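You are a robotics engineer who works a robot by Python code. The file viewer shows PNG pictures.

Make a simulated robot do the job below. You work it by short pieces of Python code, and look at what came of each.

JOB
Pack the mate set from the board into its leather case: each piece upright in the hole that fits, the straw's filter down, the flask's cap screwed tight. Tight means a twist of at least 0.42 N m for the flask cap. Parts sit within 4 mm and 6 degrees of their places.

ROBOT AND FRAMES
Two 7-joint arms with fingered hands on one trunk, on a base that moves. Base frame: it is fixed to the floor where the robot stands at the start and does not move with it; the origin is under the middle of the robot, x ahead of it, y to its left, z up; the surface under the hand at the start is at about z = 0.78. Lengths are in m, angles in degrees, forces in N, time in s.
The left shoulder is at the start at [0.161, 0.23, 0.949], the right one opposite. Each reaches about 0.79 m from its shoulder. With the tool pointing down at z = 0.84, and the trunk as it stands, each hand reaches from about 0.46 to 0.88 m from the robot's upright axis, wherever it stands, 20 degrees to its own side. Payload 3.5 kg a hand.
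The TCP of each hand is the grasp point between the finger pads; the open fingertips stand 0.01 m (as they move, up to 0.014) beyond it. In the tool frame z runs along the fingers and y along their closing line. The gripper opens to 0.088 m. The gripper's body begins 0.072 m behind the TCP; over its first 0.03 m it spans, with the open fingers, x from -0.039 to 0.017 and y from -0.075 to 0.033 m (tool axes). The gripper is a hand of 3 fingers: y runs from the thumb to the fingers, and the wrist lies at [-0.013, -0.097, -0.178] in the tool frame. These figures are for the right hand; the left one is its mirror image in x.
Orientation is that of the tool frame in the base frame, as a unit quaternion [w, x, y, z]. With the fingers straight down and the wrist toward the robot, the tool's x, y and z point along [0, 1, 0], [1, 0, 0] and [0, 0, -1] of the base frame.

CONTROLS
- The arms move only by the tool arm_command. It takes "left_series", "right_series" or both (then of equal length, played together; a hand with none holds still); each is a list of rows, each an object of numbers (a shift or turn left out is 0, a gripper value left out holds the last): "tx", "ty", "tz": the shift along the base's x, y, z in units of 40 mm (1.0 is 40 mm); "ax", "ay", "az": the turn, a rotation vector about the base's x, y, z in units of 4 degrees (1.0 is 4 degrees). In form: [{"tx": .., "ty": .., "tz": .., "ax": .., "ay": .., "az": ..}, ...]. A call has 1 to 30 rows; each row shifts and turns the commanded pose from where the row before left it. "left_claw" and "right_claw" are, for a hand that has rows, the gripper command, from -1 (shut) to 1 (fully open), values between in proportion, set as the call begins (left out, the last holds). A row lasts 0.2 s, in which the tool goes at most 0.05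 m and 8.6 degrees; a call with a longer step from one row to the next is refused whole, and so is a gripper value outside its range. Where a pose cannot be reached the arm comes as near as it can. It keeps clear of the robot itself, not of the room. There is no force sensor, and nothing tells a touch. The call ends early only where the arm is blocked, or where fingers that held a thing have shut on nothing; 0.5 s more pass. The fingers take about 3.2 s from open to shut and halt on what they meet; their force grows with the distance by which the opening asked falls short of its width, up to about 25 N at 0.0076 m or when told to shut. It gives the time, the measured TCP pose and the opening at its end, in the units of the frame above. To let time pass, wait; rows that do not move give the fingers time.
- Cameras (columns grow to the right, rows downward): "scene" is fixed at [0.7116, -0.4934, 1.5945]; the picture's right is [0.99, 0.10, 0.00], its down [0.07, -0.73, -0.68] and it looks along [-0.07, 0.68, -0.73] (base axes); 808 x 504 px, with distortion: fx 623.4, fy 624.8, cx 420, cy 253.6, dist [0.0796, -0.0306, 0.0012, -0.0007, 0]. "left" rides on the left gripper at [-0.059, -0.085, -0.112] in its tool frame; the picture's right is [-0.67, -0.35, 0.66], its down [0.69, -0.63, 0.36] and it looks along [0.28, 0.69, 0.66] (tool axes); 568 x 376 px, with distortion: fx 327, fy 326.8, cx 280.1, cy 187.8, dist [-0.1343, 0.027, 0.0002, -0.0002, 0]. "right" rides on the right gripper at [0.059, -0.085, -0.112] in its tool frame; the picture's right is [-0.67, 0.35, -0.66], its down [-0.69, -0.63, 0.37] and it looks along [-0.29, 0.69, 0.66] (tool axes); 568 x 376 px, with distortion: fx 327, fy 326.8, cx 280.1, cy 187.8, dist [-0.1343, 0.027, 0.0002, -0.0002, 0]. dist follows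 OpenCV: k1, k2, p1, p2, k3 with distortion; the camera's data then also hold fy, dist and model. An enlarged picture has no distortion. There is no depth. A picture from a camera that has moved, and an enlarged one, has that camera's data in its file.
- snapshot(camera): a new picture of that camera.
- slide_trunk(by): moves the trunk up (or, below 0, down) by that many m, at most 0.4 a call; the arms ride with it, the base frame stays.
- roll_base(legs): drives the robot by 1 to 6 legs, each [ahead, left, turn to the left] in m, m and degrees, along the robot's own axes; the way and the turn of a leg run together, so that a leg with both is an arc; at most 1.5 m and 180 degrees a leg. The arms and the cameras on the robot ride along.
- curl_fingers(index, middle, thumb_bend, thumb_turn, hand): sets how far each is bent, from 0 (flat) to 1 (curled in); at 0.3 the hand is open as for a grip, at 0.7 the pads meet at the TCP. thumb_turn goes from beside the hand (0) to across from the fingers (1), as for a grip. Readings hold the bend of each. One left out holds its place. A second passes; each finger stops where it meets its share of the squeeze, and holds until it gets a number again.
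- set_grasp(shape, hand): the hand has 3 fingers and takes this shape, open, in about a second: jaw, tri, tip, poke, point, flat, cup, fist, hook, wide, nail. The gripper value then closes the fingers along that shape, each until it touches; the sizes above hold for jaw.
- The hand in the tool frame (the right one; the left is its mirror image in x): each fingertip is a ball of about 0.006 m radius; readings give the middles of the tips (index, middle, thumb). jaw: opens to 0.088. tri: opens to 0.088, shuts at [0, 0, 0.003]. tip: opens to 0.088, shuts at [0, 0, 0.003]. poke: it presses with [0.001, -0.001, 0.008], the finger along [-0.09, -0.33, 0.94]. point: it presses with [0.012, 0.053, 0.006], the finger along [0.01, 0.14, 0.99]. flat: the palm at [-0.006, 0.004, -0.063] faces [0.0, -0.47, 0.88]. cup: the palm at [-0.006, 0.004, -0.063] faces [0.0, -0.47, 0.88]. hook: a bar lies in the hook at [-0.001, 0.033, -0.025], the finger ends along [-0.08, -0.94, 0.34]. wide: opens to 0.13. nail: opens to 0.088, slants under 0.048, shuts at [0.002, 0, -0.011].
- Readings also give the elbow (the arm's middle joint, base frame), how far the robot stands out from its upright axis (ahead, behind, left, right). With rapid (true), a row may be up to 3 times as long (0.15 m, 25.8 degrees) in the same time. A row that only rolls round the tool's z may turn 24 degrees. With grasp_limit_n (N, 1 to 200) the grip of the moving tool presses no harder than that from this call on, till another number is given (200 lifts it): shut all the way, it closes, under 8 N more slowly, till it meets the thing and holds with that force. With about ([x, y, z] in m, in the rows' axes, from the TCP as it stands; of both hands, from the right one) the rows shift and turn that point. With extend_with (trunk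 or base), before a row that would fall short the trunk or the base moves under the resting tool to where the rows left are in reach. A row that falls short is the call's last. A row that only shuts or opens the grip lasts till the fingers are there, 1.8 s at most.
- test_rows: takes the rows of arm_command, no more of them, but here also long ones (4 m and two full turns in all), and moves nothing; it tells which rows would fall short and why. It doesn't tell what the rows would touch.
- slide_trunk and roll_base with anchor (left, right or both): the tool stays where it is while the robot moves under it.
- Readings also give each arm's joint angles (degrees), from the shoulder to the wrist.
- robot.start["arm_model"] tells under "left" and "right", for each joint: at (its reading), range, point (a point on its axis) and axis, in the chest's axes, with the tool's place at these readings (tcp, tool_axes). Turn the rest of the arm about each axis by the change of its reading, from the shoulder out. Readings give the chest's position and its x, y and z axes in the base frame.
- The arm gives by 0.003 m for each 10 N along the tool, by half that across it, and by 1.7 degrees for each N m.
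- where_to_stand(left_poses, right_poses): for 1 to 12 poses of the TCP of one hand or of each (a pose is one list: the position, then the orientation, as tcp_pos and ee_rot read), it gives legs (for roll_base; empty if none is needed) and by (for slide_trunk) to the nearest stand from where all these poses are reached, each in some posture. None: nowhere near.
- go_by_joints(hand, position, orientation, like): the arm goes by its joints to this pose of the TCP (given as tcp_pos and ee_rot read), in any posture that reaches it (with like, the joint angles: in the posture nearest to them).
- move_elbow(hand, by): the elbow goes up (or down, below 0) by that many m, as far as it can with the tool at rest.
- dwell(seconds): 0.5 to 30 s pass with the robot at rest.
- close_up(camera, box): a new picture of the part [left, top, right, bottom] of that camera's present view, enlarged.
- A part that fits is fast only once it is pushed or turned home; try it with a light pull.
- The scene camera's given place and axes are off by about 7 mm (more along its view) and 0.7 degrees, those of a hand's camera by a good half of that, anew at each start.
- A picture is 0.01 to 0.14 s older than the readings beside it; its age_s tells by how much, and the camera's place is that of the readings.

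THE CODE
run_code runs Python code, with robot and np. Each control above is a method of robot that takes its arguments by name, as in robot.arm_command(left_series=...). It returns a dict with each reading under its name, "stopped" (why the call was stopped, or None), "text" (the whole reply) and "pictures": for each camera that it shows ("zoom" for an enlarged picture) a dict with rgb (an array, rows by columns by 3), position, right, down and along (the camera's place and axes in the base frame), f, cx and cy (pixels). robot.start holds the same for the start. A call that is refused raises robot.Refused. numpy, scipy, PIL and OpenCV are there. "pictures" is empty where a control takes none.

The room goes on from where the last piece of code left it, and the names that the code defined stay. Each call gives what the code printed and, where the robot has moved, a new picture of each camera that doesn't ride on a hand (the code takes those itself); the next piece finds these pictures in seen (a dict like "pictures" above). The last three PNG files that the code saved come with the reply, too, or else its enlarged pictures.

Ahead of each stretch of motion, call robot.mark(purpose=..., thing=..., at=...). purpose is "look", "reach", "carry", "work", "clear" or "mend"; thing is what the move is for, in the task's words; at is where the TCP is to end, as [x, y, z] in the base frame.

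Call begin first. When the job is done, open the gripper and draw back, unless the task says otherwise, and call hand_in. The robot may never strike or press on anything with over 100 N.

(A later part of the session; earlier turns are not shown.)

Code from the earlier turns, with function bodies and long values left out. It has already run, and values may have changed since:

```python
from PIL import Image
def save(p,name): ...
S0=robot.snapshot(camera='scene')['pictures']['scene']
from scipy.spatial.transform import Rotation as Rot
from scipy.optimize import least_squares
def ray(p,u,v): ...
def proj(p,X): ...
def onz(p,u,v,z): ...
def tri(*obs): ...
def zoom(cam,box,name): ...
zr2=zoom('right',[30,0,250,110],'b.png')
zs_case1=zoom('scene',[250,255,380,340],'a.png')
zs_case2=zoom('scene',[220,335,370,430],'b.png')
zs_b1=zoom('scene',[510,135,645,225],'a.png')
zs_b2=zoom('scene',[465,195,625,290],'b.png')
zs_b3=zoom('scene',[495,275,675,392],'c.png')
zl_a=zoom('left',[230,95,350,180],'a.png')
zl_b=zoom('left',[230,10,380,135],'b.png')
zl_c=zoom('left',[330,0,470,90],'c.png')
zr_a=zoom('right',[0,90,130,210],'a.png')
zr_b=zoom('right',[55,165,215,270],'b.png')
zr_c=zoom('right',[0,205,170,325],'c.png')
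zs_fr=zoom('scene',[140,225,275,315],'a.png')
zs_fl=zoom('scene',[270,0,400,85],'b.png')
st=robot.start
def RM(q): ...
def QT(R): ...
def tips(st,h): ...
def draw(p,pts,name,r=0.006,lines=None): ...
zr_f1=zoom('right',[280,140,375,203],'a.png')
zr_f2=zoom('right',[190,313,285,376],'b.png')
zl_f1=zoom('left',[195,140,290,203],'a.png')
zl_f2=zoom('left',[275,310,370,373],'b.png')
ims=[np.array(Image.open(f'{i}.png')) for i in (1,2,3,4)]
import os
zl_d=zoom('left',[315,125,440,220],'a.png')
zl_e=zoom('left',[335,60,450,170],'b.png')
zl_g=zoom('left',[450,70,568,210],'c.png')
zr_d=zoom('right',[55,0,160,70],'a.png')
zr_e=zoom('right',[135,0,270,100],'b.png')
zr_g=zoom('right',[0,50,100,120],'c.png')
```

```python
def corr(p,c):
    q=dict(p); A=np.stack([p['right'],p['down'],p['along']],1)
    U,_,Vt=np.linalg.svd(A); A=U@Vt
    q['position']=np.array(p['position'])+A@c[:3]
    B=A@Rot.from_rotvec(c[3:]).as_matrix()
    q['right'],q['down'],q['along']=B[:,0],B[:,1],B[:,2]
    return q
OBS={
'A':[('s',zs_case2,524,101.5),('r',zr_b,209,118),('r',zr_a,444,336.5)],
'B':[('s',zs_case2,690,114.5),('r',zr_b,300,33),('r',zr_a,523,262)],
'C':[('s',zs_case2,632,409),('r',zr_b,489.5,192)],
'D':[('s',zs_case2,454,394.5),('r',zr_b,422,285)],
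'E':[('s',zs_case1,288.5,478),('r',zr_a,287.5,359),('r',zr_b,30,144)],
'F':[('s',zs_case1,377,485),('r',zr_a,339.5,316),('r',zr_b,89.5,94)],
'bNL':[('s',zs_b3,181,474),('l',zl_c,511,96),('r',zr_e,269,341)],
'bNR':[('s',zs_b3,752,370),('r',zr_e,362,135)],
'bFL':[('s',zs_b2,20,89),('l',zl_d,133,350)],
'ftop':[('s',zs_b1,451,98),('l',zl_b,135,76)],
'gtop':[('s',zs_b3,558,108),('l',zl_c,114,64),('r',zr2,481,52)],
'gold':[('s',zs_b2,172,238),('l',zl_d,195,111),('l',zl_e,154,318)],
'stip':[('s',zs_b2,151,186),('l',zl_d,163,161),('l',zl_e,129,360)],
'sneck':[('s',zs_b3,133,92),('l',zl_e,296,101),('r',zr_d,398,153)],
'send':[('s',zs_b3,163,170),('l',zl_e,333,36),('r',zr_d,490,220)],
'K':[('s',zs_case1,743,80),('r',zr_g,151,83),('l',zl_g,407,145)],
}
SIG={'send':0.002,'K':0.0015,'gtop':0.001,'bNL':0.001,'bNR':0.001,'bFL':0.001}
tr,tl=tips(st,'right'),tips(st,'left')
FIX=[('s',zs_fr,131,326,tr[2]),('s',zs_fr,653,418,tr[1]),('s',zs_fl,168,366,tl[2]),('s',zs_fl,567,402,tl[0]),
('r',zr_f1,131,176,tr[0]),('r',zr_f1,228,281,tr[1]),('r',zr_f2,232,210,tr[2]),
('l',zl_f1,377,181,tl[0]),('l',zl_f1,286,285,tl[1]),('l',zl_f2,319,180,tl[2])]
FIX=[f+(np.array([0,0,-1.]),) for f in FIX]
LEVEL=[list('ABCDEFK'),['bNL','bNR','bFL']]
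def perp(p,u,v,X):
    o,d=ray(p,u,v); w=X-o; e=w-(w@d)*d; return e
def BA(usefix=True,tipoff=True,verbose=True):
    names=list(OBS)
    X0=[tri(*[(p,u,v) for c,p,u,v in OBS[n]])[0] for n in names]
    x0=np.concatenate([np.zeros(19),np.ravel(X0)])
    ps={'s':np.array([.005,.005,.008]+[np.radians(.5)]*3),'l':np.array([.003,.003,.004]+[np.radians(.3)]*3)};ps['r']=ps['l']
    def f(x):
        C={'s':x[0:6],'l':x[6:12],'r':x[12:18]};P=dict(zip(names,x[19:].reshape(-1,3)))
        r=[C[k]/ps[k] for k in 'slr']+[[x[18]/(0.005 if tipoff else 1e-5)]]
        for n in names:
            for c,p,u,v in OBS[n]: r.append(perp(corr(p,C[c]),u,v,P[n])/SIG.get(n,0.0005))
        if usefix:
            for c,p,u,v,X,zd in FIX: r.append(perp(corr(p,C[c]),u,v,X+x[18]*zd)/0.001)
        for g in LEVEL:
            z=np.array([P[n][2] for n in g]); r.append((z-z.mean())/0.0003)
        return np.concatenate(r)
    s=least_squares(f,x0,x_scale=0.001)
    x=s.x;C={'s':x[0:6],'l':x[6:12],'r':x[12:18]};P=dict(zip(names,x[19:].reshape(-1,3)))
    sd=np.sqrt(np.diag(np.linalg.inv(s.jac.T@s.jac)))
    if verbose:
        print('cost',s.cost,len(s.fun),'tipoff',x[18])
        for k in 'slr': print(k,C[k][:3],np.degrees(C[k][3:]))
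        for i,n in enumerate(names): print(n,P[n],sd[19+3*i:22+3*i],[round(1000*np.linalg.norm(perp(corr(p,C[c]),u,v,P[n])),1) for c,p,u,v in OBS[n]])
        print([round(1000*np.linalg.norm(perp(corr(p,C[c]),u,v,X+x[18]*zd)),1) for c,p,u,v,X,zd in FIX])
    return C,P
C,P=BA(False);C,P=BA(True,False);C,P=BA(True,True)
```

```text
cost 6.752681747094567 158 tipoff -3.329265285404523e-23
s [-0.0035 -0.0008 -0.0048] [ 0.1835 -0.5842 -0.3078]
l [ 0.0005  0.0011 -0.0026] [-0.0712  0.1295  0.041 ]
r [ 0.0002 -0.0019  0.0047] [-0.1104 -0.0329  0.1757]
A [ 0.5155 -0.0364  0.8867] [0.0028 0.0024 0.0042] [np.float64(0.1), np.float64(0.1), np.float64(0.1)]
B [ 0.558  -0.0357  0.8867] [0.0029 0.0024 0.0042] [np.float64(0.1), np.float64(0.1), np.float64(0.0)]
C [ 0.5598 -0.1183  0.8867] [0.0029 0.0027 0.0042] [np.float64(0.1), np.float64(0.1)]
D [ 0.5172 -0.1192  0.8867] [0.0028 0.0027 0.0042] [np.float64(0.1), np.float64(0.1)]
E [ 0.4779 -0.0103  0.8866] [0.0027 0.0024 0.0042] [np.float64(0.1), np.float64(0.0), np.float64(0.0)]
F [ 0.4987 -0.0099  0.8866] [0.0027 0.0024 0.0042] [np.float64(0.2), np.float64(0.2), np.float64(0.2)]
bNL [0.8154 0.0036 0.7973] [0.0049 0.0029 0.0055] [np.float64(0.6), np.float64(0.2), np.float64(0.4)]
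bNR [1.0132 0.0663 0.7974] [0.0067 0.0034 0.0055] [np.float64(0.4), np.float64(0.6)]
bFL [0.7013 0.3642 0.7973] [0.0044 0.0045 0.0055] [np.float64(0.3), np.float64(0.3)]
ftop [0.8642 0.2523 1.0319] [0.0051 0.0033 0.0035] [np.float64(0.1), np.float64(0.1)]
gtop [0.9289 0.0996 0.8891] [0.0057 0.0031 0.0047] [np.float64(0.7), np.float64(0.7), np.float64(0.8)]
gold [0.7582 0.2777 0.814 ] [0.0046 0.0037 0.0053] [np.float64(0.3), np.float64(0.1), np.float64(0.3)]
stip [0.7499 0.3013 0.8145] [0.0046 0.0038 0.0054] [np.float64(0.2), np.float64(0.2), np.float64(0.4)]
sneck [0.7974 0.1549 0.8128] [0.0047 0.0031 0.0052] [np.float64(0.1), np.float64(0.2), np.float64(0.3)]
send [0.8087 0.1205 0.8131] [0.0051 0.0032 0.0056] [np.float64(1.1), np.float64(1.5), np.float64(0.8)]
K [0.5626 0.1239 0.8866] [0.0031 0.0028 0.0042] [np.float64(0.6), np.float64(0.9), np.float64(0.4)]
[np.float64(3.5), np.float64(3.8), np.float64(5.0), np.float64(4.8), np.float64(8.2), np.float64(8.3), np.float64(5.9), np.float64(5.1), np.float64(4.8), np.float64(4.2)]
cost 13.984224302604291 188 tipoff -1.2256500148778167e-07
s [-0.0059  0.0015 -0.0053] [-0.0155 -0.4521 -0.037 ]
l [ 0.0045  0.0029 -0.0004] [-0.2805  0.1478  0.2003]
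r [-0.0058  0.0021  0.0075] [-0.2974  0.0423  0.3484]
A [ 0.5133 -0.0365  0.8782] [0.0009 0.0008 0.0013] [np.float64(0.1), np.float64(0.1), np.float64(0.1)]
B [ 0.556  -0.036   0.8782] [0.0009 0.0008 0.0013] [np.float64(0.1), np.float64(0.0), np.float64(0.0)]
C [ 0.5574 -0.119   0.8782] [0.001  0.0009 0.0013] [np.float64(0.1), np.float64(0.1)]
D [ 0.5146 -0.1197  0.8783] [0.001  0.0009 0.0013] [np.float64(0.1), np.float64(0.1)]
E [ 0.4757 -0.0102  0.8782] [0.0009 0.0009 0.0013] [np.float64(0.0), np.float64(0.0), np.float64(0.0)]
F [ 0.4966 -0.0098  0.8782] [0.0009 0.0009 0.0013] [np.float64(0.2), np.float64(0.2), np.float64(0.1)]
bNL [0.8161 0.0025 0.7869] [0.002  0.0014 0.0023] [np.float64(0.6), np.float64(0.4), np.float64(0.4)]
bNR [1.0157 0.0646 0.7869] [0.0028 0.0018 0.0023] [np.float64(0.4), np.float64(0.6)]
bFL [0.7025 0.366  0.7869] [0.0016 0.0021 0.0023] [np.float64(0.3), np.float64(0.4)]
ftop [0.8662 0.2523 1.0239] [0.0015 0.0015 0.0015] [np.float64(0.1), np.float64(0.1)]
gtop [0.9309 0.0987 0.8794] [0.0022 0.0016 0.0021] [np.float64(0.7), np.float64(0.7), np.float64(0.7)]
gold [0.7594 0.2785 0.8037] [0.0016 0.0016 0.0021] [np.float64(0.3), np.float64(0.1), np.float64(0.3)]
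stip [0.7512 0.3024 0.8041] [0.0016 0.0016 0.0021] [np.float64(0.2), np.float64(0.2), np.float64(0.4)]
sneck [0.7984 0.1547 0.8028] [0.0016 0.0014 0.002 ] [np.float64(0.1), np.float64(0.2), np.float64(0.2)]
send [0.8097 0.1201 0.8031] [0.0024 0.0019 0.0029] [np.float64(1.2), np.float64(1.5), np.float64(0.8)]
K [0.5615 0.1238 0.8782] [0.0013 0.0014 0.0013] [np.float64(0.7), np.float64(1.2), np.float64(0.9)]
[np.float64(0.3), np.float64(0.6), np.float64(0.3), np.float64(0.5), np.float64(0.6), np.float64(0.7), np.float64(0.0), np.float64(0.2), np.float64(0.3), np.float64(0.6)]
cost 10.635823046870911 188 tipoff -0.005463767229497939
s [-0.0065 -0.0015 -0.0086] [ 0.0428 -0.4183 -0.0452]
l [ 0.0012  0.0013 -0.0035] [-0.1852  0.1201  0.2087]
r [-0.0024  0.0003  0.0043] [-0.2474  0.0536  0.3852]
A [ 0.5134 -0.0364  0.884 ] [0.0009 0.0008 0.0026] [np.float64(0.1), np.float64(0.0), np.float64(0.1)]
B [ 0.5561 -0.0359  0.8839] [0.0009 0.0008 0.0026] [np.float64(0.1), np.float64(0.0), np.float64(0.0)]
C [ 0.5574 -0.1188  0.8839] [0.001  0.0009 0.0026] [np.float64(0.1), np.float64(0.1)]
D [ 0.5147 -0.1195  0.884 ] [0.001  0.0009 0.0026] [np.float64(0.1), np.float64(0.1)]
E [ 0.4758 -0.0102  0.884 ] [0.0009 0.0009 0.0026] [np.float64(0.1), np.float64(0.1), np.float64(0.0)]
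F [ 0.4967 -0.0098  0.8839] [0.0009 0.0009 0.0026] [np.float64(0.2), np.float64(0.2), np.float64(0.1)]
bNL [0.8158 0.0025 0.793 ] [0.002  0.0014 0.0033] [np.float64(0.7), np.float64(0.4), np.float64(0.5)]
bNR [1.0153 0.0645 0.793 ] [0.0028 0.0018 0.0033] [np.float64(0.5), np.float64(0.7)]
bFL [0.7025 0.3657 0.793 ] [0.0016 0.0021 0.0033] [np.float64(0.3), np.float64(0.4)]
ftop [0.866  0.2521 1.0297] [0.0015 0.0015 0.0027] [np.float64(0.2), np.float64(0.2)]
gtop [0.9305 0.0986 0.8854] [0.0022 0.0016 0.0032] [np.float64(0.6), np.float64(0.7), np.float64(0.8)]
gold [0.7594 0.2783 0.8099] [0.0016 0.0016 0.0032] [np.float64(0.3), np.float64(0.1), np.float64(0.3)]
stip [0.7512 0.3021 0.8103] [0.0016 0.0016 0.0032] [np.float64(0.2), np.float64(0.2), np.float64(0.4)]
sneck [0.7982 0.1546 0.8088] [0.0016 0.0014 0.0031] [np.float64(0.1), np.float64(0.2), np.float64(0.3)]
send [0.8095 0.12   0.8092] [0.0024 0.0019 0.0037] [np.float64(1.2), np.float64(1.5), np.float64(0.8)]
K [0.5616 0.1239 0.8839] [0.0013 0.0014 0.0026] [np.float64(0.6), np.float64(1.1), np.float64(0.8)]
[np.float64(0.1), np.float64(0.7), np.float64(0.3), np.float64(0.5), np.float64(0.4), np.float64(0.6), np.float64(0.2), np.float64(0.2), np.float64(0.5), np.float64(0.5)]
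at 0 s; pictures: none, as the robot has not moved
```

```python
def cs(p): return corr(p,C['s'])
def cl(p): return corr(p,C['l'])
def cr(p): return corr(p,C['r'])
def circ(obs,z=None,z0=0.88):
    # obs: list of (pic,[(u,v)...])
    pts=np.array([onz(p,u,v,z or z0) for p,L in obs for u,v in L]); c=pts.mean(0)
    def f(x):
        zz=z or x[3]
        q=np.array([onz(p,u,v,zz) for p,L in obs for u,v in L])
        return np.hypot(q[:,0]-x[0],q[:,1]-x[1])-x[2]
    s=least_squares(f,[c[0],c[1],0.03,z0]); x=s.x.copy()
    if z: x[3]=z
    return x,round(float(np.std(s.fun)),5)
zc=P['A'][2]; zb=P['bNL'][2]
fh_s=[(420,92),(500,106),(558,155),(569,205),(545,275),(490,320),(440,342),(290,325),(247,270),(237,230),(262,160),(330,109)]
fh_r=[(30,33),(120,46),(200,90),(240,140),(248,180),(238,215),(130,280),(70,287),(10,277)]
print('flask hole outer',circ([(cs(zs_case1),fh_s)],zc),circ([(cr(zr_a),fh_r)],zc))
gh_s=[(280,104),(370,126),(420,185),(427,225),(400,305),(330,371),(230,398),(140,372),(95,320),(86,270),(115,185),(190,123)]
gh_r=[(385,68),(460,92),(505,155),(511,190),(490,258),(430,310),(355,325),(280,300),(240,250),(233,210),(255,135),(310,85)]
print('gourd hole outer',circ([(cs(zs_case2),gh_s)],zc),circ([(cr(zr_c),gh_r)],zc))
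sh_s=[(143,403),(180,417),(190,440),(170,474),(128,489),(92,476),(83,452),(102,418)]
sh_r=[(110,37),(150,51),(163,76),(145,107),(102,120),(62,106),(50,82),(68,50)]
print('straw hole outer',circ([(cs(zs_case1),sh_s)],zc),circ([(cr(zr_c),sh_r)],zc))
print('straw hole inner',circ([(cs(zs_case1),[(143,416),(174,427),(182,447),(166,476),(130,488),(101,478),(93,457),(108,429)]),(cr(zr_c),[(110,45),(143,57),(154,78),(139,104),(103,115),(69,103),(59,83),(74,57)])]))
print('gourd hole floor',circ([(cs(zs_case2),[(330,222),(400,243),(250,237),(190,277),(150,330)]),(cr(zr_c),[(340,112),(400,128),(445,175),(456,215),(440,268),(400,308),(280,128)])],z0=0.83))
print('flask hole floor',circ([(cs(zs_case1),[(450,319),(400,328),(360,350),(485,322)]),(cr(zr_a),[(40,184),(110,192),(165,220),(198,258)])],z0=0.8))
print('rect floor', [tri((cs(zs_case2),564,291),(dict(position=P['A'],right=np.array([1,0,0.]),down=np.array([0,-1.,0]),along=np.array([0,0,-1.]),f=1,cx=0,cy=0),0,0))])
print('flask top outer',circ([(cs(zs_b1),[(440,42),(500,55),(540,90),(546,112),(525,149),(465,164),(400,149),(362,115),(356,90),(380,57)]),(cl(zl_b),[(160,32),(173,50),(160,88),(135,113),(112,121),(102,103),(113,70),(138,42)])],z0=1.03))
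print('flask top inner',circ([(cs(zs_b1),[(442,52),(495,63),(525,92),(530,108),(510,138),(460,148),(405,134),(378,108),(373,90),(395,61)]),(cl(zl_b),[(156,39),(164,50),(154,78),(133,101),(113,110),(106,100),(117,72),(138,49)])],z0=1.03))
print('gourd rim outer',circ([(cs(zs_b3),[(535,30),(610,50),(657,95),(667,135),(645,176),(575,195),(500,174),(458,130),(448,92),(475,48)]),(cl(zl_c),[(181,25),(168,75),(120,118),(72,131),(49,108),(62,66),(110,16)])],z0=.885))
print('gourd rim inner',circ([(cs(zs_b3),[(537,41),(600,57),(642,95),(651,130),(632,167),(575,183),(510,164),(473,127),(465,95),(487,55)]),(cl(zl_c),[(172,30),(158,72),(117,108),(77,120),(58,102),(70,66),(112,22),(152,9)])],z0=.885))
print('cap top',circ([(cs(zs_b3),[(265,205),(320,220),(355,258),(362,285),(345,325),(285,346),(225,330),(195,295),(190,262),(212,222)]),(cl(zl_c),[(360,99),(393,120),(380,165),(330,203),(285,212),(264,190),(280,145),(320,112)]),(cr(zr_e),[(205,139),(250,157),(278,195),(282,222),(255,240),(210,225),(180,190),(177,157)])],z0=.82))
print('cap bottom',circ([(cs(zs_b3),[(182,320),(205,360),(240,380),(280,387),(320,376),(347,348)]),(cl(zl_c),[(413,170),(392,210),(355,238),(320,248),(290,238)]),(cr(zr_e),[(157,212),(180,245),(210,264),(238,269),(258,260)])],z0=.79))
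print('flask bottom',circ([(cs(zs_b2),[(369,345),(390,385),(430,412),(490,425),(540,417),(575,397),(591,370)]),(cl(zl_b),[(433,295),(422,335),(395,358),(365,367),(338,358)])],zb+0.003))
print('board bottom', tri((cs(zs_b3),183,488),(cl(zl_c),518,112),(cr(zr_e),262,351)))
```

```text
flask hole outer (array([0.4853, 0.0709, 0.0414, 0.884 ]), 0.00044) (array([0.4852, 0.0705, 0.0414, 0.884 ]), 0.00025)
gourd hole outer (array([ 0.4567, -0.0843,  0.0416,  0.884 ]), 0.00031) (array([ 0.457 , -0.0848,  0.0416,  0.884 ]), 0.00033)
straw hole outer (array([ 0.4377, -0.0046,  0.0124,  0.884 ]), 8e-05) (array([ 0.4379, -0.0048,  0.0124,  0.884 ]), 0.00011)
straw hole inner (array([ 0.4379, -0.005 ,  0.0105,  0.882 ]), 0.00011)
gourd hole floor (array([ 0.4566, -0.0847,  0.0403,  0.8289]), 0.00064)
flask hole floor (array([0.4842, 0.0692, 0.0373, 0.7955]), 0.00036)
rect floor [(array([ 0.5132, -0.0365,  0.7917]), [0.0003, 0.0003])]
flask top outer (array([0.8661, 0.2518, 0.0258, 1.0288]), 0.00166)
flask top inner (array([0.8661, 0.2517, 0.0201, 1.0299]), 0.00035)
gourd rim outer (array([0.9309, 0.0986, 0.0363, 0.8845]), 0.00128)
gourd rim inner (array([0.9309, 0.0982, 0.0307, 0.8851]), 0.00058)
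cap top (array([0.8456, 0.068 , 0.03  , 0.8208]), 0.0009)
cap bottom (array([0.846 , 0.0682, 0.03  , 0.7955]), 0.00025)
flask bottom (array([0.8653, 0.253 , 0.0382, 0.796 ]), 0.00073)
board bottom (array([0.817 , 0.0024, 0.7828]), [0.0005, 0.0008, 0.0003])
at 0 s; pictures: none, as the robot has not moved
```

```python
def sil(p,u,v,c):
    o,d=ray(p,u,v); t=((np.array(c[:2])-o[:2])@d[:2])/(d[:2]@d[:2]); X=o+t*d
    return np.array([np.hypot(*(X[:2]-c[:2])),X[2]])
Fc=np.array([0.866,0.252]);Gc=np.array([0.9309,0.0984]);Cc=np.array([0.8458,0.0681])
print('flask',[sil(cs(zs_b1),u,v,Fc) for u,v in [(218,505),(250,340),(281,193),(346,124),(564,255),(496,505),(546,120),(347,118)]])
print([sil(cs(zs_b2),u,v,Fc) for u,v in [(369,330),(400,155),(431,2),(670,80),(630,230),(592,365)]])
print([sil(cl(zl_b),u,v,Fc) for u,v in [(148,188),(240,271),(330,352),(248,78),(340,180),(428,280)]])
print('gourd',[sil(cs(zs_b3),u,v,Gc) for u,v in [(446,112),(420,158),(407,200),(405,225),(412,255),(643,190),(637,230),(620,270),(600,297)]])
print([sil(cl(zl_c),u,v,Gc) for u,v in [(78,147),(98,190),(125,222),(193,42),(225,78),(245,115),(249,140)]])
print([sil(cr(zr_e),u,v,Gc) for u,v in [(246,1),(218,40),(206,75),(365,85),(348,120),(320,155)]])
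print('cap',[sil(cs(zs_b3),u,v,Cc) for u,v in [(183,290),(358,310)]],[sil(cl(zl_c),u,v,Cc) for u,v in [(272,213),(403,135)]])
# yerba
print('yerba top corners',tri((cs(zs_b1),195,172),(cl(zl_a),217,43)),tri((cs(zs_b1),335,48),(cl(zl_a),58,190)))
print('alt',tri((cs(zs_b1),195,172),(cl(zl_a),205,122)),tri((cs(zs_b1),193,201),(cl(zl_a),225,141)),tri((cs(zs_b2),331,163),(cl(zl_a),422,290)))
for z in (0.92,0.925,0.93):
    print(z,[onz(cl(zl_a),u,v,z) for u,v in [(205,122),(217,42),(70,113),(58,190)]],[onz(cs(zs_b1),u,v,z) for u,v in [(195,172),(335,48),(368,60),(277,207)]])
print('bottom',[onz(cl(zl_a),u,v,zb) for u,v in [(422,290),(427,220),(281,335)]],[onz(cs(zs_b2),u,v,zb) for u,v in [(331,165),(391,197)]])
print('handle top outer',tri((cs(zs_b1),590,408),(cl(zl_b),250,24)),'bottom outer',tri((cs(zs_b2),653,388),(cl(zl_b),383,173)))
```

```text
flask [array([0.0382, 0.8722]), array([0.0384, 0.9371]), array([0.0378, 0.9902]), array([0.0248, 1.016 ]), array([0.0379, 0.9881]), array([0.0383, 0.8953]), array([0.0245, 1.0293]), array([0.0249, 1.018 ])]
[array([0.0377, 0.792 ]), array([0.0388, 0.8762]), array([0.0385, 0.9425]), array([0.0371, 0.931 ]), array([0.0376, 0.8651]), array([0.0374, 0.7997])]
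[array([0.037 , 0.9873]), array([0.0384, 0.9075]), array([0.04  , 0.8109]), array([0.0386, 0.9831]), array([0.0381, 0.8972]), array([0.0366, 0.7915])]
gourd [array([0.0341, 0.8671]), array([0.0377, 0.8396]), array([0.0377, 0.815 ]), array([0.0357, 0.8008]), array([0.0302, 0.7849]), array([0.0347, 0.8635]), array([0.0379, 0.8431]), array([0.0378, 0.8196]), array([0.0352, 0.8011])]
[array([0.0335, 0.8646]), array([0.0379, 0.8371]), array([0.0366, 0.81  ]), array([0.0337, 0.8672]), array([0.0377, 0.8401]), array([0.0372, 0.8152]), array([0.0331, 0.8009])]
[array([0.0357, 0.856 ]), array([0.0376, 0.8268]), array([0.034 , 0.8042]), array([0.0342, 0.8659]), array([0.0378, 0.8426]), array([0.0369, 0.8126])]
cap [array([0.0297, 0.7987]), array([0.0299, 0.8157])] [array([0.0307, 0.8123]), array([0.0298, 0.8079])]
yerba top corners (array([0.8116, 0.3078, 0.9561]), [0.0004, 0.0004]) (array([0.859 , 0.3973, 0.9359]), [0.0003, 0.0003])
alt (array([0.8149, 0.3327, 0.9361]), [0.0003, 0.0003]) (array([0.8159, 0.3342, 0.9236]), [0.0001, 0.0001]) (array([0.8165, 0.3356, 0.7959]), [0.0002, 0.0002])
0.92 [array([0.8386, 0.3375, 0.92  ]), array([0.8682, 0.3155, 0.92  ]), array([0.9171, 0.3841, 0.92  ]), array([0.8848, 0.4056, 0.92  ])] [array([0.8173, 0.3523, 0.92  ]), array([0.8624, 0.4181, 0.92  ]), array([0.8724, 0.413 , 0.92  ]), array([0.8413, 0.3382, 0.92  ])]
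0.925 [array([0.8314, 0.3361, 0.925 ]), array([0.8605, 0.3145, 0.925 ]), array([0.9086, 0.3819, 0.925 ]), array([0.8769, 0.4031, 0.925 ])] [array([0.8165, 0.3461, 0.925 ]), array([0.8613, 0.4114, 0.925 ]), array([0.8712, 0.4063, 0.925 ]), array([0.8403, 0.3321, 0.925 ])]
0.93 [array([0.8242, 0.3347, 0.93  ]), array([0.8528, 0.3134, 0.93  ]), array([0.9001, 0.3798, 0.93  ]), array([0.8689, 0.4006, 0.93  ])] [array([0.8157, 0.3398, 0.93  ]), array([0.8601, 0.4047, 0.93  ]), array([0.8699, 0.3996, 0.93  ]), array([0.8393, 0.326 , 0.93  ])]
bottom [array([0.8196, 0.3363, 0.793 ]), array([0.8474, 0.3158, 0.793 ]), array([0.8635, 0.4008, 0.793 ])] [array([0.8167, 0.3372, 0.793 ]), array([0.8379, 0.323 , 0.793 ])]
handle top outer (array([0.9058, 0.1908, 0.9805]), [0.0003, 0.0003]) bottom outer (array([0.9079, 0.1894, 0.8461]), [0.0019, 0.0019])
at 0 s; pictures: none, as the robot has not moved
```

```python
def boxlines(c,yaw,L,W,z0,z1):
    a=np.array([np.cos(yaw),np.sin(yaw),0]);b=np.array([-a[1],a[0],0]);c=np.array([c[0],c[1],0])
    k=[c+s*a*L/2+t*b*W/2 for s,t in((1,1),(1,-1),(-1,-1),(-1,1),(1,1))]
    return [[q+[0,0,z0] for q in k],[q+[0,0,z1] for q in k]]+[[q+[0,0,z0],q+[0,0,z1]] for q in k[:4]]
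zt=0.9365
print([onz(cl(zl_a),u,v,zt) for u,v in [(205,122),(217,42),(70,113),(58,190)]],[onz(cs(zs_b1),u,v,zt) for u,v in [(195,172),(335,48),(368,60),(277,207)]])
Yc=np.array([0.8513,0.3546]);Yyaw=np.radians(55.5)
Hyaw=np.arctan2(0.1905-Fc[1],0.9065-Fc[0]);print(np.degrees(Hyaw),np.hypot(0.1905-Fc[1],0.9065-Fc[0]))
hd=np.array([np.cos(Hyaw),np.sin(Hyaw)])
LN=boxlines(Yc,Yyaw,0.080,0.038,zb,zt)+boxlines(Fc+hd*0.0725,Hyaw,0.012,0.016,0.845,0.98)+boxlines(Fc+hd*0.055,Hyaw,0.034,0.016,0.845,0.857)+boxlines(Fc+hd*0.055,Hyaw,0.034,0.016,0.968,0.98)
draw(cs(zs_b1),[],'a.png',lines=LN);draw(cs(zs_b2),[],'b.png',lines=LN);draw(cl(zl_a),[],'c.png',lines=LN)
```

```text
[array([0.8148, 0.3328, 0.9365]), array([0.8428, 0.312 , 0.9365]), array([0.8891, 0.3769, 0.9365]), array([0.8585, 0.3973, 0.9365])] [array([0.8146, 0.3317, 0.9365]), array([0.8587, 0.396 , 0.9365]), array([0.8684, 0.3909, 0.9365]), array([0.838 , 0.318 , 0.9365])]
-56.63363399894045 0.07363762625180145
at 0 s; pictures: a.png, b.png, c.png
```

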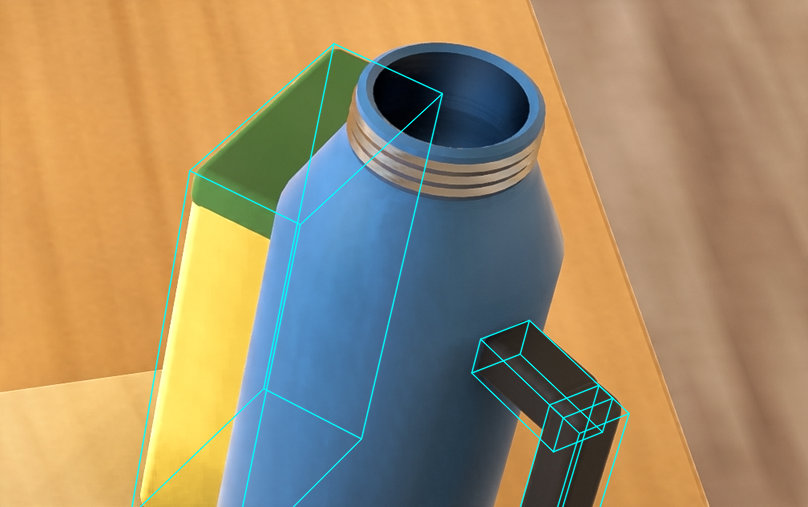

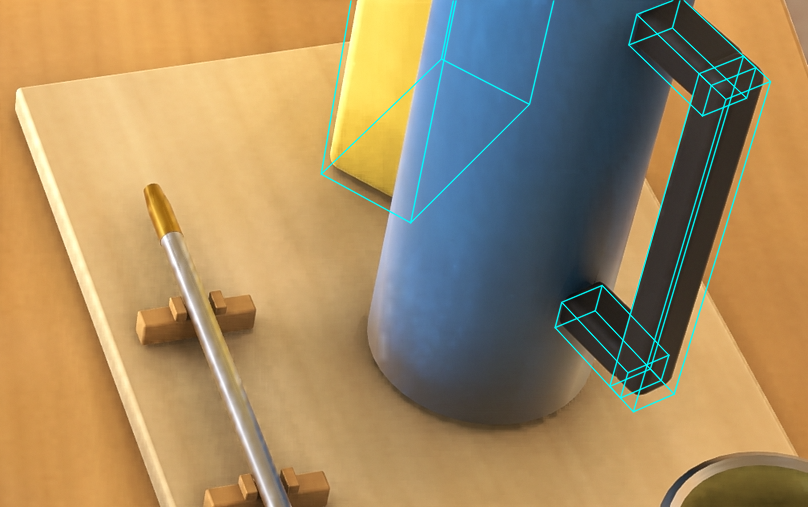

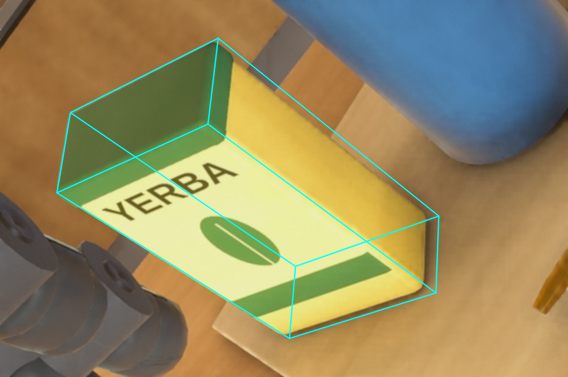

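```python
print('table',[onz(cs(S0),u,v,0.783) for u,v in [(310,27),(262,250),(206,500),(562,26),(733,500)]])
print('other table',[onz(cs(S0),u,v,0.76) for u,v in [(99,28),(290,28)]],'leg',onz(cs(S0),235,212,0),'chair',onz(cs(S0),197,187,0))
for z in (0.25,0.3,0.35): print('base',z,[onz(cs(S0),u,v,z) for u,v in [(190,325),(165,305),(178,395),(120,455)]])
print('base floor',[onz(cs(S0),u,v,0.03) for u,v in [(220,410),(212,470)]])
AM=st['arm_model']
def fk(h,q):
    m=AM[h];R=np.eye(3);t=np.zeros(3);pts=[];axs=[]
    for i in range(7):
        a=np.array(m['axis'][i]);a/=np.linalg.norm(a);p=np.array(m['point'][i])
        pts.append(R@p+t);axs.append(R@a)
        th=np.radians(q[i]-m['at'][i]);K=np.array([[0,-a[2],a[1]],[a[2],0,-a[0]],[-a[1],a[0],0]])
        Ri=np.eye(3)+np.sin(th)*K+(1-np.cos(th))*K@K
        t=t+R@(p-Ri@p);R=R@Ri
    A=np.array(m['tool_axes']).T;U,_,Vt=np.linalg.svd(A)
    return R@np.array(m['tcp'])+t,R@(U@Vt),np.array(pts),np.array(axs)
def chest(s):
    A=np.array(s['chest axes']).T;U,_,Vt=np.linalg.svd(A);return np.array(s['chest position']),U@Vt
cp,cR=chest(st)
for h in('left','right'):
    p,R,pts,axs=fk(h,st[h+'_joint angles']);print(cp+cR@p);print(cp+pts@cR.T)
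zoom('scene',[0,60,330,504],'a.png');zoom('right',[0,280,145,376],'b.png');zoom('left',[0,200,265,376],'c.png');
```

```text
table [array([0.2446, 1.0395, 0.783 ]), array([0.3388, 0.235 , 0.783 ]), array([ 0.3919, -0.2042,  0.783 ]), array([0.9091, 1.1084, 0.783 ]), array([ 1.0669, -0.1317,  0.783 ])]
other table [array([-0.3225,  1.007 ,  0.76  ]), array([0.179 , 1.0711, 0.76  ])] leg [-0.164   1.1152  0.    ] chair [-0.35   1.236  0.   ]
base 0.25 [array([-0.0124,  0.4282,  0.25  ]), array([-0.1029,  0.4866,  0.25  ]), array([0.034 , 0.2243, 0.25  ]), array([-0.0369,  0.0677,  0.25  ])]
base 0.3 [array([0.0142, 0.3939, 0.3   ]), array([-0.073 ,  0.4502,  0.3   ]), array([0.0588, 0.1976, 0.3   ]), array([-0.0095,  0.0468,  0.3   ])]
base 0.35 [array([0.0407, 0.3596, 0.35  ]), array([-0.0431,  0.4137,  0.35  ]), array([0.0837, 0.1708, 0.35  ]), array([0.018 , 0.0258, 0.35  ])]
base floor [array([0.0563, 0.3075, 0.03  ]), array([0.0921, 0.1415, 0.03  ])]
[0.4789 0.3087 1.1166]
[[0.1351 0.1739 0.9247]
 [0.1614 0.231  0.9491]
 [0.1929 0.3096 0.9806]
 [0.2781 0.4791 1.0769]
 [0.3193 0.4437 1.156 ]
 [0.3812 0.3215 1.2939]
 [0.4145 0.3214 1.2501]]
[ 0.439  -0.1123  1.1072]
[[ 0.1351 -0.1721  0.9247]
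 [ 0.1563 -0.228   0.9559]
 [ 0.201  -0.2816  1.0133]
 [ 0.3116 -0.3838  1.1636]
 [ 0.3317 -0.3071  1.2176]
 [ 0.3414 -0.125   1.2847]
 [ 0.3747 -0.1249  1.2409]]
at 0 s; pictures: a.png, b.png, c.png
```

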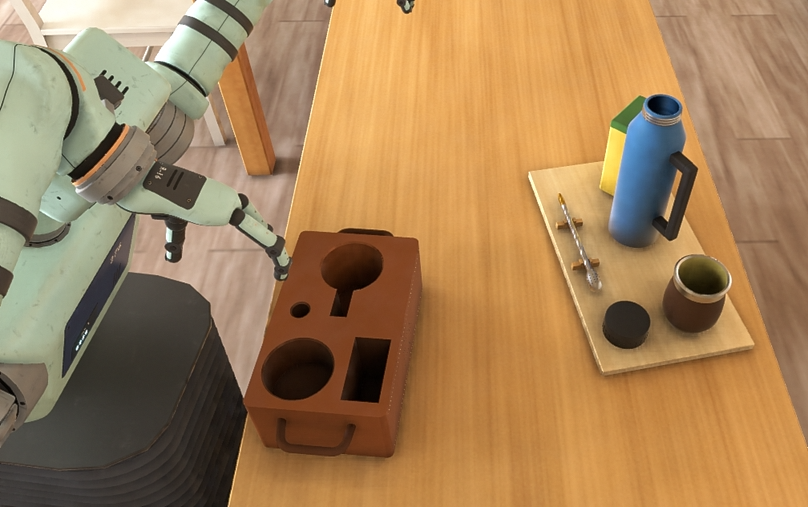

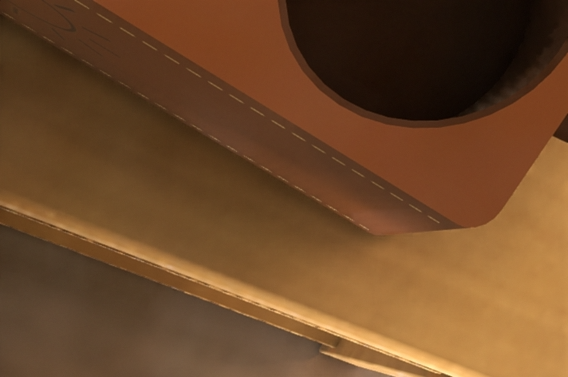

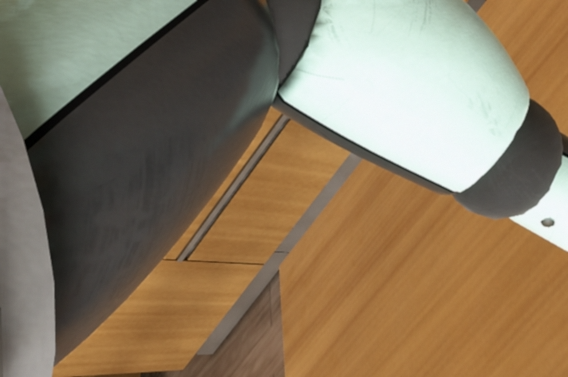

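```python
def Rz(d): return Rot.from_euler('z',d,degrees=True).as_matrix()
def Ra(a,d): return Rot.from_rotvec(np.array(a,float)/np.linalg.norm(a)*np.radians(d)).as_matrix()
RD=np.array([[0,1,0],[1,0,0],[0,0,-1.]]).T
def down(yaw): return Rz(yaw)@RD   # yaw = heading of tool y
def pose(p,R): return [float(x) for x in p]+QT(R)
FH=np.array([0.4853,0.0707]);GH=np.array([0.4568,-0.0845]);SH=np.array([0.4378,-0.0048]);YH=np.mean([P[k][:2] for k in 'ABCD'],0)
def wts(**k):
    r=robot.where_to_stand(**k); return r['text']
print('yerba L',wts(left_poses=[pose([*Yc,0.918],down(-34.5))]))
print('yerba L both',wts(left_poses=[pose([*Yc,0.918],down(-34.5)),pose([*Yc,1.03],down(-34.5)),pose([*YH,1.03],down(1)),pose([*YH,0.917],down(1))]))
print('gourd R',wts(right_poses=[pose([*Gc,0.867],down(20))]))
print('gourd R both',wts(right_poses=[pose([*Gc,0.867],down(20)),pose([*GH,0.903],down(20))]))
print('gourd L',wts(left_poses=[pose([*Gc,0.867],down(-10))]))
print('flask L',wts(left_poses=[pose([*Fc,1.022],down(-56))]))
print('flask L',wts(left_poses=[pose([*Fc,1.022],down(0))]))
print('cap R',wts(right_poses=[pose([*Cc,0.81],down(20))]))
print('cap L',wts(left_poses=[pose([*Cc,0.81],down(-10))]))
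```

```text
yerba L legs: [[0.0, 0.225, 0.0], [0.0, 0.0, -30.0]]
by: 0.0
yerba L both legs: [[0.075, 0.3, 0.0], [0.0, 0.0, -90.0]]
by: 0.2
gourd R legs: [[0.15, -0.225, 0.0], [0.0, 0.0, 90.0]]
by: 0.0
gourd R both legs: [[0.075, 0.0, 0.0], [0.0, 0.0, 90.0]]
by: 0.1
gourd L legs: [[0.075, 0.0, 0.0], [0.0, 0.0, -60.0]]
by: 0.0
flask L legs: [[0.075, 0.3, 0.0], [0.0, 0.0, -90.0]]
by: 0.2
flask L legs: [[0.075, 0.0, 0.0], [0.0, 0.0, -60.0]]
by: 0.2
cap R legs: [[0.075, 0.15, 0.0], [0.0, 0.0, 15.0]]
by: 0.0
cap L legs: [[0.075, -0.15, 0.0], [0.0, 0.0, -15.0]]
by: 0.0
at 0 s; pictures: scene
```

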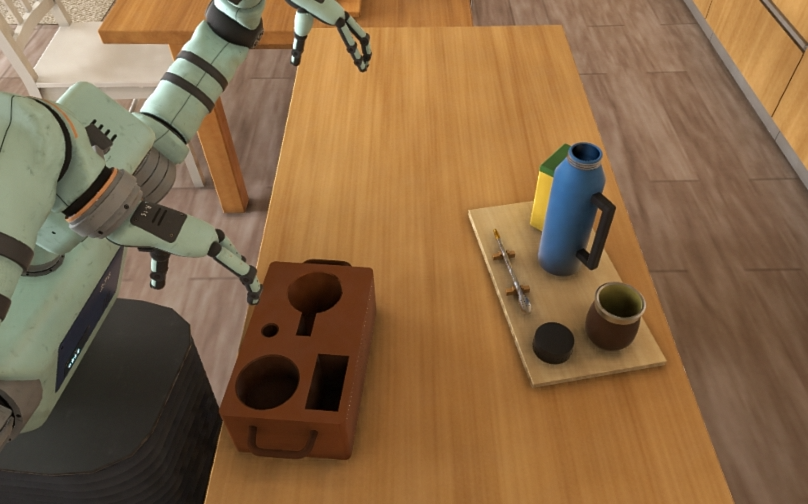

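```python
import time
def side(h,psi,pitch=0):
    # thumb-up hand, tool z heading psi, pitched down about the closing line
    z=np.array([np.cos(np.radians(psi)),np.sin(np.radians(psi)),0]);x=np.array([0,0,1. if h=='right' else -1.])
    R=np.stack([x,np.cross(z,x),z],1)
    return Ra([-z[1],z[0],0],pitch)@R
t0=time.time()
for z in (0.95,1.15,1.35,1.5,1.7):
    out=[]
    for x in (0.7,0.75,0.8,0.84,0.88,0.91,0.94,0.97):
        r=robot.where_to_stand(left_poses=[pose([x,0.3,z],side('left',-25))])
        out.append((x,len(r['legs']) if r.get('legs') is not None else None,r.get('by')))
    print(z,out,round(time.time()-t0,1))
```

```text
0.95 [(0.7, 0, 0.0), (0.75, 0, 0.0), (0.8, 0, 0.0), (0.84, 1, 0.0), (0.88, 1, 0.0), (0.91, 1, 0.0), (0.94, 1, 0.0), (0.97, 1, 0.0)] 1.9
1.15 [(0.7, 0, 0.0), (0.75, 0, 0.0), (0.8, 1, 0.0), (0.84, 1, 0.0), (0.88, 1, 0.0), (0.91, 1, 0.0), (0.94, 2, 0.1), (0.97, 2, 0.1)] 3.7
1.35 [(0.7, 0, 0.1), (0.75, 1, 0.1), (0.8, 1, 0.2), (0.84, 1, 0.3), (0.88, 2, 0.2), (0.91, 2, 0.3), (0.94, 2, 0.3), (0.97, 2, 0.3)] 5.6
1.5 [(0.7, 1, 0.2), (0.75, 1, 0.4), (0.8, 2, 0.4), (0.84, 2, 0.3), (0.88, 2, 0.3), (0.91, 2, 0.4), (0.94, 2, 0.4), (0.97, 2, 0.4)] 7.3
1.7 [(0.7, 1, 0.4), (0.75, 2, 0.4), (0.8, 2, 0.4), (0.84, 2, 0.4), (0.88, 2, 0.4), (0.91, 2, 0.4), (0.94, 2, 0.4), (0.97, 2, 0.4)] 8.6
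at 0 s; pictures: scene
```

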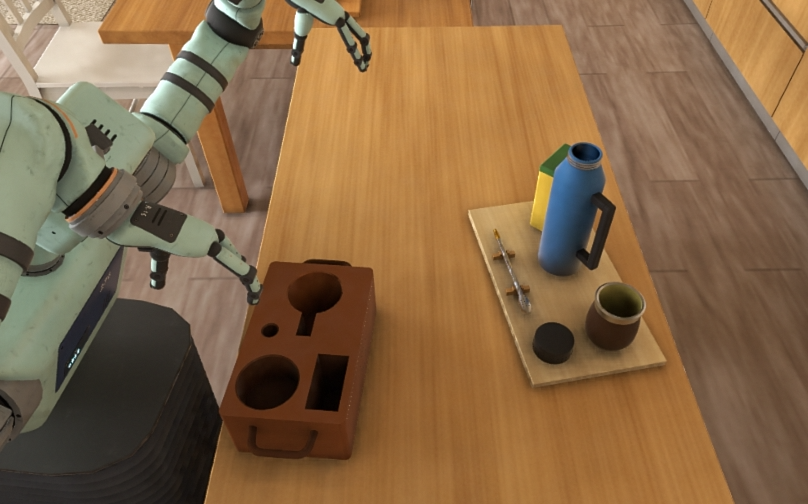

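```python
def rows_between(p0,R0,p1,R1,step=0.04,ang=7.5,n=None):
    dp=np.array(p1)-np.array(p0);rv=np.degrees(Rot.from_matrix(R1@R0.T).as_rotvec())
    n=n or max(1,int(np.ceil(max(np.linalg.norm(dp)/step,np.linalg.norm(rv)/ang)-1e-6)))
    return [dict(zip(('tx','ty','tz','ax','ay','az'),[float(v) for v in list(dp/n/0.04)+list(rv/n/4)])) for _ in range(n)]
def cur(h,s=None):
    s=s or st; return np.array(s[h+'_tcp_pos']),RM(s[h+'_ee_rot'])
def test(h,wps,show=True):
    p,R=cur(h);rows=[]
    for w in wps:
        rows+=rows_between(p,R,w[0],w[1],n=1);p,R=np.array(w[0]),w[1]
    r=robot.test_rows(**{h+'_series':rows})
    if show: print(r['text'])
    return r
r=test('left',[([0.7,0.3,0.95],side('left',-25))]+[([x,0.3,0.95],side('left',-25)) for x in (0.8,0.85,0.9,0.93,0.96,1.0)])
print(r.keys())
r=test('left',[([0.7,0.3,0.85],down(0))]+[([x,0.3,0.85],down(0)) for x in (0.8,0.82,0.84,0.86,0.9)])
print(robot.where_to_stand(left_poses=[pose([0.9,0.3,0.95],side('left',-25))]))
```

```text
left hand would fall short: row 6, 7 (row 6: the arm is stretched; short by 0.005 m and 0.0 degrees; no clear posture reaches the last pose from here; it does with the base 0.1 m ahead and 0.0 to the left; with extend_with the robot looks for a place from which the rows are in reach)
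left fingertips at the last pose, as now bent (base frame): [[1.02, 0.342, 0.957], [1.022, 0.343, 0.943], [0.978, 0.253, 0.951]]
dict_keys(['stopped', 'text', 'left hand would fall short', 'left fingertips at the last pose, as now bent (base frame)', 'pictures'])
left hand would fall short: row 5, 6 (row 5: the arm is stretched; short by 0.021 m and 0.0 degrees; no clear posture reaches the last pose from here; it does with the base 0.2 m ahead and 0.0 to the left; with extend_with the robot looks for a place from which the rows are in reach)
left fingertips at the last pose, as now bent (base frame): [[0.947, 0.294, 0.849], [0.948, 0.308, 0.849], [0.848, 0.299, 0.85]]
{'stopped': None, 'text': 'legs: [[0.075, 0.0, 0.0]]\nby: 0.0', 'legs': [[0.075, 0.0, 0.0]], 'by': 0.0, 'pictures': {}}
at 0 s; pictures: scene
```

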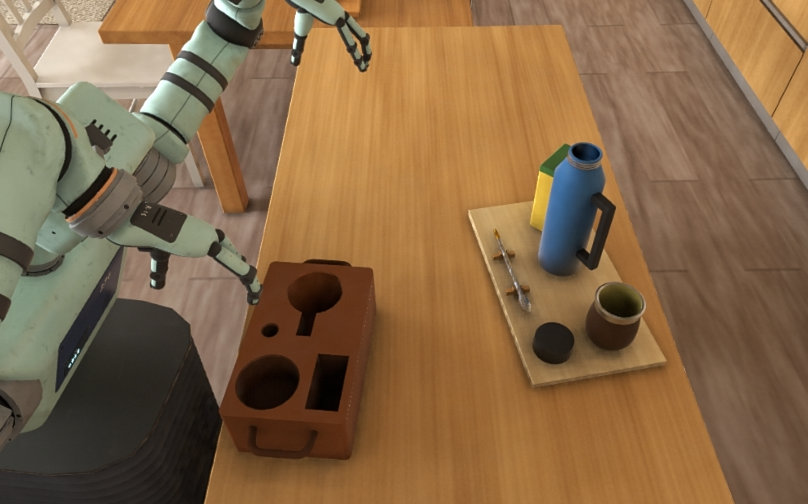

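```python
def ik(h,p,R,q0,ch,it=60):
    cp,cR=ch;pt=cR.T@(np.array(p)-cp);Rt=cR.T@R
    rg=np.array(AM[h]['range']);q=np.array(q0,float)
    for k in range(it):
        pp,RR,pts,axs=fk(h,q)
        e=np.concatenate([pt-pp,0.2*Rot.from_matrix(Rt@RR.T).as_rotvec()])
        if np.linalg.norm(e)<3e-4: break
        J=np.vstack([np.cross(axs,pp-pts).T,0.2*axs.T])
        dq=np.degrees(J.T@np.linalg.solve(J@J.T+2e-4*np.eye(6),e))
        m=np.abs(dq).max()
        if m>25: dq*=25/m
        q=np.clip(q+dq,rg[:,0],rg[:,1])
    return q,np.linalg.norm(e),cp+pts@cR.T
CH0=chest(robot.start)
def stand(x,y,hd,by=0):
    return Rz(hd)@CH0[0]+np.array([x,y,by]),Rz(hd)@CH0[1]
def margin(h,q):
    rg=np.array(AM[h]['range']);return np.minimum(q-rg[:,0],rg[:,1]-q).min()
def track(h,wps,ch,q0=None,p0=None,R0=None):
    q=np.array(q0 if q0 is not None else st[h+'_joint angles'])
    pp,RR,_,_=fk(h,q);p,R=ch[0]+ch[1]@pp,ch[1]@RR;out=[]
    for w in wps:
        rv=Rot.from_matrix(w[1]@R.T).as_rotvec();n=int(max(np.linalg.norm(np.array(w[0])-p)/0.05,np.linalg.norm(rv)/0.25))+1
        for k in range(1,n+1):
            q,e,pts=ik(h,p+(np.array(w[0])-p)*k/n,Rot.from_rotvec(rv*k/n).as_matrix()@R,q,ch,25)
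        p,R=np.array(w[0]),w[1];out.append((q.copy(),e,pts))
    return out
for z in (1.3,1.5,1.7):
    print(z,[(x,)+tuple(robot.where_to_stand(left_poses=[pose([x,0.3,z],side('left',-25))],right_poses=[pose([x,-0.3,z],side('right',25))])[k] for k in('legs','by')) for x in (0.6,0.65,0.7,0.75,0.8)])
# yaw range for screwing over the flask hole with the right and the left hand from here
for h in ('right','left'):
  for sgn in (1,-1):
    print(h,sgn,end=' ');r=test(h,[([*FH,1.1],down(0)),([*FH,1.03],down(0))]+[([*FH,1.03],down(sgn*15*k)) for k in range(1,13)],False);print(r['text'].split('\n')[0])
```

```text
1.3 [(0.6, [], 0.0), (0.65, [], 0.0), (0.7, [], 0.1), (0.75, [[0.075, 0.0, 0.0]], 0.0), (0.8, [[0.075, 0.0, 0.0]], 0.1)]
1.5 [(0.6, [], 0.2), (0.65, [], 0.3), (0.7, [[0.075, 0.0, 0.0]], 0.2), (0.75, [[0.075, 0.0, 0.0]], 0.4), (0.8, [[0.075, 0.0, 0.0]], 0.4)]
1.7 [(0.6, [], 0.4), (0.65, [[0.075, 0.0, 0.0]], 0.4), (0.7, [[0.075, 0.0, 0.0]], 0.4), (0.75, [[0.075, 0.0, 0.0]], 0.4), (0.8, None, None)]
right 1 right hand would fall short: row 6, 7, 8, 9, 10, 11, 12, 13, 14 (row 6: joint 7 at its end (1 is at the shoulder); short by 0.002 m and 4.0 degrees; no clear posture reaches the last pose from here; it does with the base 0.1 m ahead and 0.0 to the left; it does with the tool turned by [0.0, -30.0, 0.0] degrees about the base axes; with extend_with the robot looks for a place from which the rows are in reach)
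right -1 right hand would fall short: row 6, 7, 8, 9, 10, 11, 12, 13, 14 (row 6: the arm would meet the robot's body; short by 0.0 m and 6.0 degrees; no clear posture reaches the last pose from here; it does with the base 0.1 m ahead and 0.0 to the left; it does with the tool turned by [0.0, -30.0, 0.0] degrees about the base axes; with extend_with the robot looks for a place from which the rows are in reach)
left 1 left hand would fall short: row 6, 7, 8, 9, 10, 11, 12, 13, 14 (row 6: joint 1, 5, 7 at its end (1 is at the shoulder); short by 0.001 m and 13.0 degrees; another posture of the arm reaches the last pose; with extend_with the robot looks for a place from which the rows are in reach)
left -1 left hand would fall short: row 10, 11, 12, 13, 14 (row 10: joint 5 at its end (1 is at the shoulder); short by 0.002 m and 17.0 degrees; another posture of the arm reaches the last pose; with extend_with the robot looks for a place from which the rows are in reach)
at 0 s; pictures: scene
```

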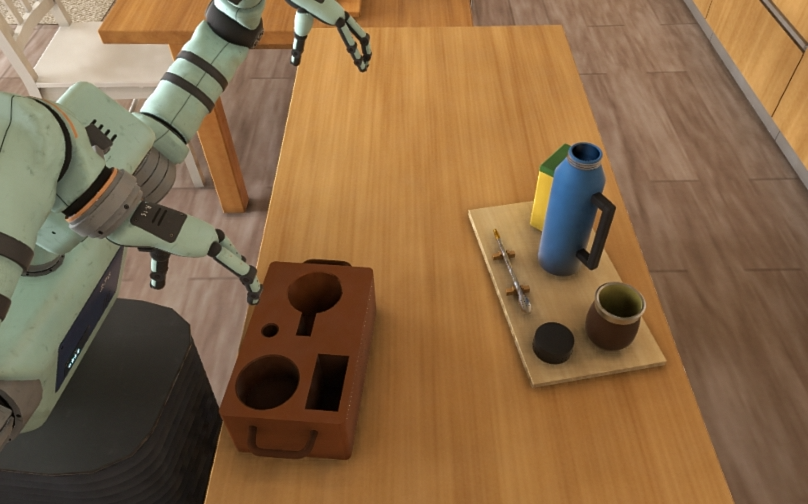

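```python
Sdir=P['send']-P['stip'];Sdir[2]=0;SL=np.linalg.norm(Sdir);Sdir/=SL;Spsi=np.degrees(np.arctan2(Sdir[1],Sdir[0]));print(SL,Spsi)
print('rests',[(onz(cs(zs_b2),u,v,0.8095)-P['stip'])@Sdir for u,v in[(197,300),(268,476)]])
def tstand(h,wps,S):
    x,y,hd,by=S
    w=[(Rz(-hd)@(np.array(p)-[x,y,by]),Rz(-hd)@R) for p,R in wps]
    r=test(h,w,False);t=r.get(h+' hand would fall short')
    return 'ok' if not t or str(t).startswith('no') else str(t).split('; no clear')[0].split('; another')[0][:110]
Sg=P['stip']+0.03*Sdir
def seqs():
    d={}
    d['yerba']=[([*Yc,1.0],down(-34.5)),([*Yc,.917],down(-34.5)),([*Yc,1.0],down(-34.5)),([0.65,0.2,1.04],down(-15)),([*YH,1.03],down(1)),([*YH,.917],down(1))]
    d['flask']=[([*Fc,1.07],down(-40)),([*Fc,1.022],down(-40)),([*Fc,1.07],down(-40)),([*FH,1.13],down(-72)),([*FH,1.02],down(-72))]
    d['gourd']=[([*Gc,.93],side('left',-90,60)),([*Gc,.866],side('left',-90,60)),([*Gc,.93],side('left',-90,60)),([*GH,.98],side('left',-130,60)),([*GH,.9],side('left',-130,60))]
    d['cap']=[([*Cc,.87],down(-30)),([*Cc,.81],down(-30)),([*Cc,.9],down(-30)),([*FH,1.07],down(0)),([*FH,1.03],down(0))]+[([*FH,1.03],down(-30*k)) for k in range(1,7)]
    d['straw']=[([*Sg[:2],.87],side('left',Spsi,65)),(Sg,side('left',Spsi,65)),([*Sg[:2],.9],side('left',Spsi,65)),([*SH,1.06],side('left',-160,155)),([*SH,.95],side('left',-160,155))]
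    return d
t0=time.time()
for S in [(0.03,0.3,-30,0.2),(0.02,0.4,-30,0.2),(0.025,0.35,-45,0.2),(0.03,0.3,-30,0.1)]:
    print(S)
    for k,w in seqs().items(): print('  ',k,tstand('left',w,S))
print(time.time()-t0)
```

```text
0.191195612141126 -72.23237242728564
rests [np.float64(0.05508639936811046), np.float64(0.1346285820487067)]
(0.03, 0.3, -30, 0.2)
   yerba ok
   flask ok
   gourd row 2, 3 (row 2: the arm is stretched; short by 0.063 m and 0.0 degrees
   cap row 11 (row 11: joint 5 at its end (1 is at the shoulder); short by 0.001 m and 3.0 degrees
   straw ok
(0.02, 0.4, -30, 0.2)
   yerba row 5, 6 (row 5: the arm would meet the robot's body; short by 0.051 m and 2.0 degrees
   flask ok
   gourd row 1, 2, 3, 4 (row 1: the arm is stretched; short by 0.075 m and 5.0 degrees
   cap row 1, 2, 3, 4 (row 1: the arm is stretched; short by 0.059 m and 0.0 degrees
   straw row 4 (row 4: the arm would meet the robot's body; short by 0.019 m and 5.0 degrees
(0.025, 0.35, -45, 0.2)
   yerba ok
   flask ok
   gourd ok
   cap ok
   straw ok
(0.03, 0.3, -30, 0.1)
   yerba row 5, 6 (row 5: the arm would meet the other arm; short by 0.044 m and 2.0 degrees
   flask ok
   gourd ok
   cap row 11 (row 11: joint 5 at its end (1 is at the shoulder); short by 0.001 m and 23.0 degrees
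   straw ok
3.893899440765381
at 0 s; pictures: scene
```

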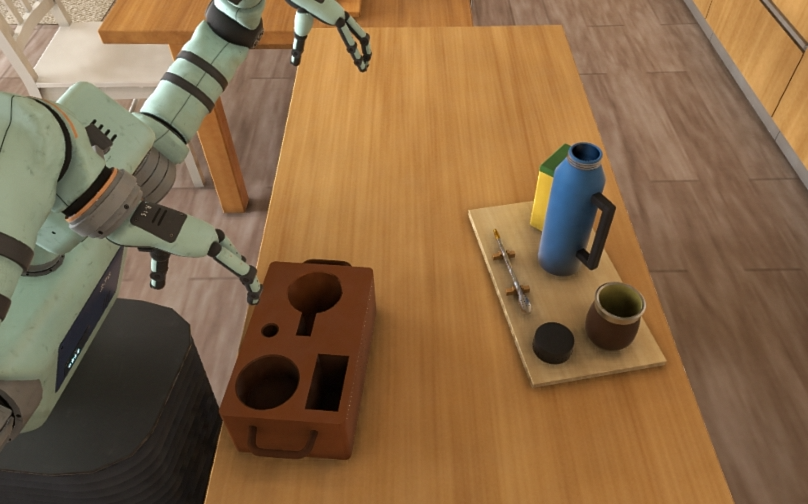

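```python
zb1=zoom('scene',[0,270,300,504],'a.png')
im=np.array(zb1['rgb']).astype(float);im=(255*(im/255)**0.5).astype('uint8');Image.fromarray(im).save('a.png')
os.remove('b.png');os.remove('c.png')
for S in [(0.02,0.3,-45,0.2),(0.0,0.3,-45,0.2),(0.0,0.35,-50,0.2),(0.0,0.33,-55,0.2),(0.0,0.3,-45,0.15),(0.0,0.35,-60,0.2)]:
    print(S)
    for k,w in seqs().items(): print('  ',k,tstand('left',w,S))
```

```text
(0.02, 0.3, -45, 0.2)
   yerba ok
   flask ok
   gourd ok
   cap row 11 (row 11: joint 5 at its end (1 is at the shoulder); short by 0.0 m and 7.0 degrees
   straw ok
(0.0, 0.3, -45, 0.2)
   yerba ok
   flask ok
   gourd ok
   cap row 11 (row 11: joint 5 at its end (1 is at the shoulder); short by 0.002 m and 10.0 degrees
   straw ok
(0.0, 0.35, -50, 0.2)
   yerba ok
   flask ok
   gourd ok
   cap row 11 (row 11: joint 5 at its end (1 is at the shoulder); short by 0.0 m and 8.0 degrees
   straw ok
(0.0, 0.33, -55, 0.2)
   yerba ok
   flask ok
   gourd ok
   cap row 11 (row 11: joint 5 at its end (1 is at the shoulder); short by 0.001 m and 12.0 degrees
   straw ok
(0.0, 0.3, -45, 0.15)
   yerba ok
   flask ok
   gourd ok
   cap row 11 (row 11: joint 5 at its end (1 is at the shoulder); short by 0.001 m and 22.0 degrees
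   straw ok
(0.0, 0.35, -60, 0.2)
   yerba ok
   flask ok
   gourd ok
   cap row 11 (row 11: joint 5 at its end (1 is at the shoulder); short by 0.0 m and 14.0 degrees
   straw ok
at 0 s; pictures: scene, a.png
```

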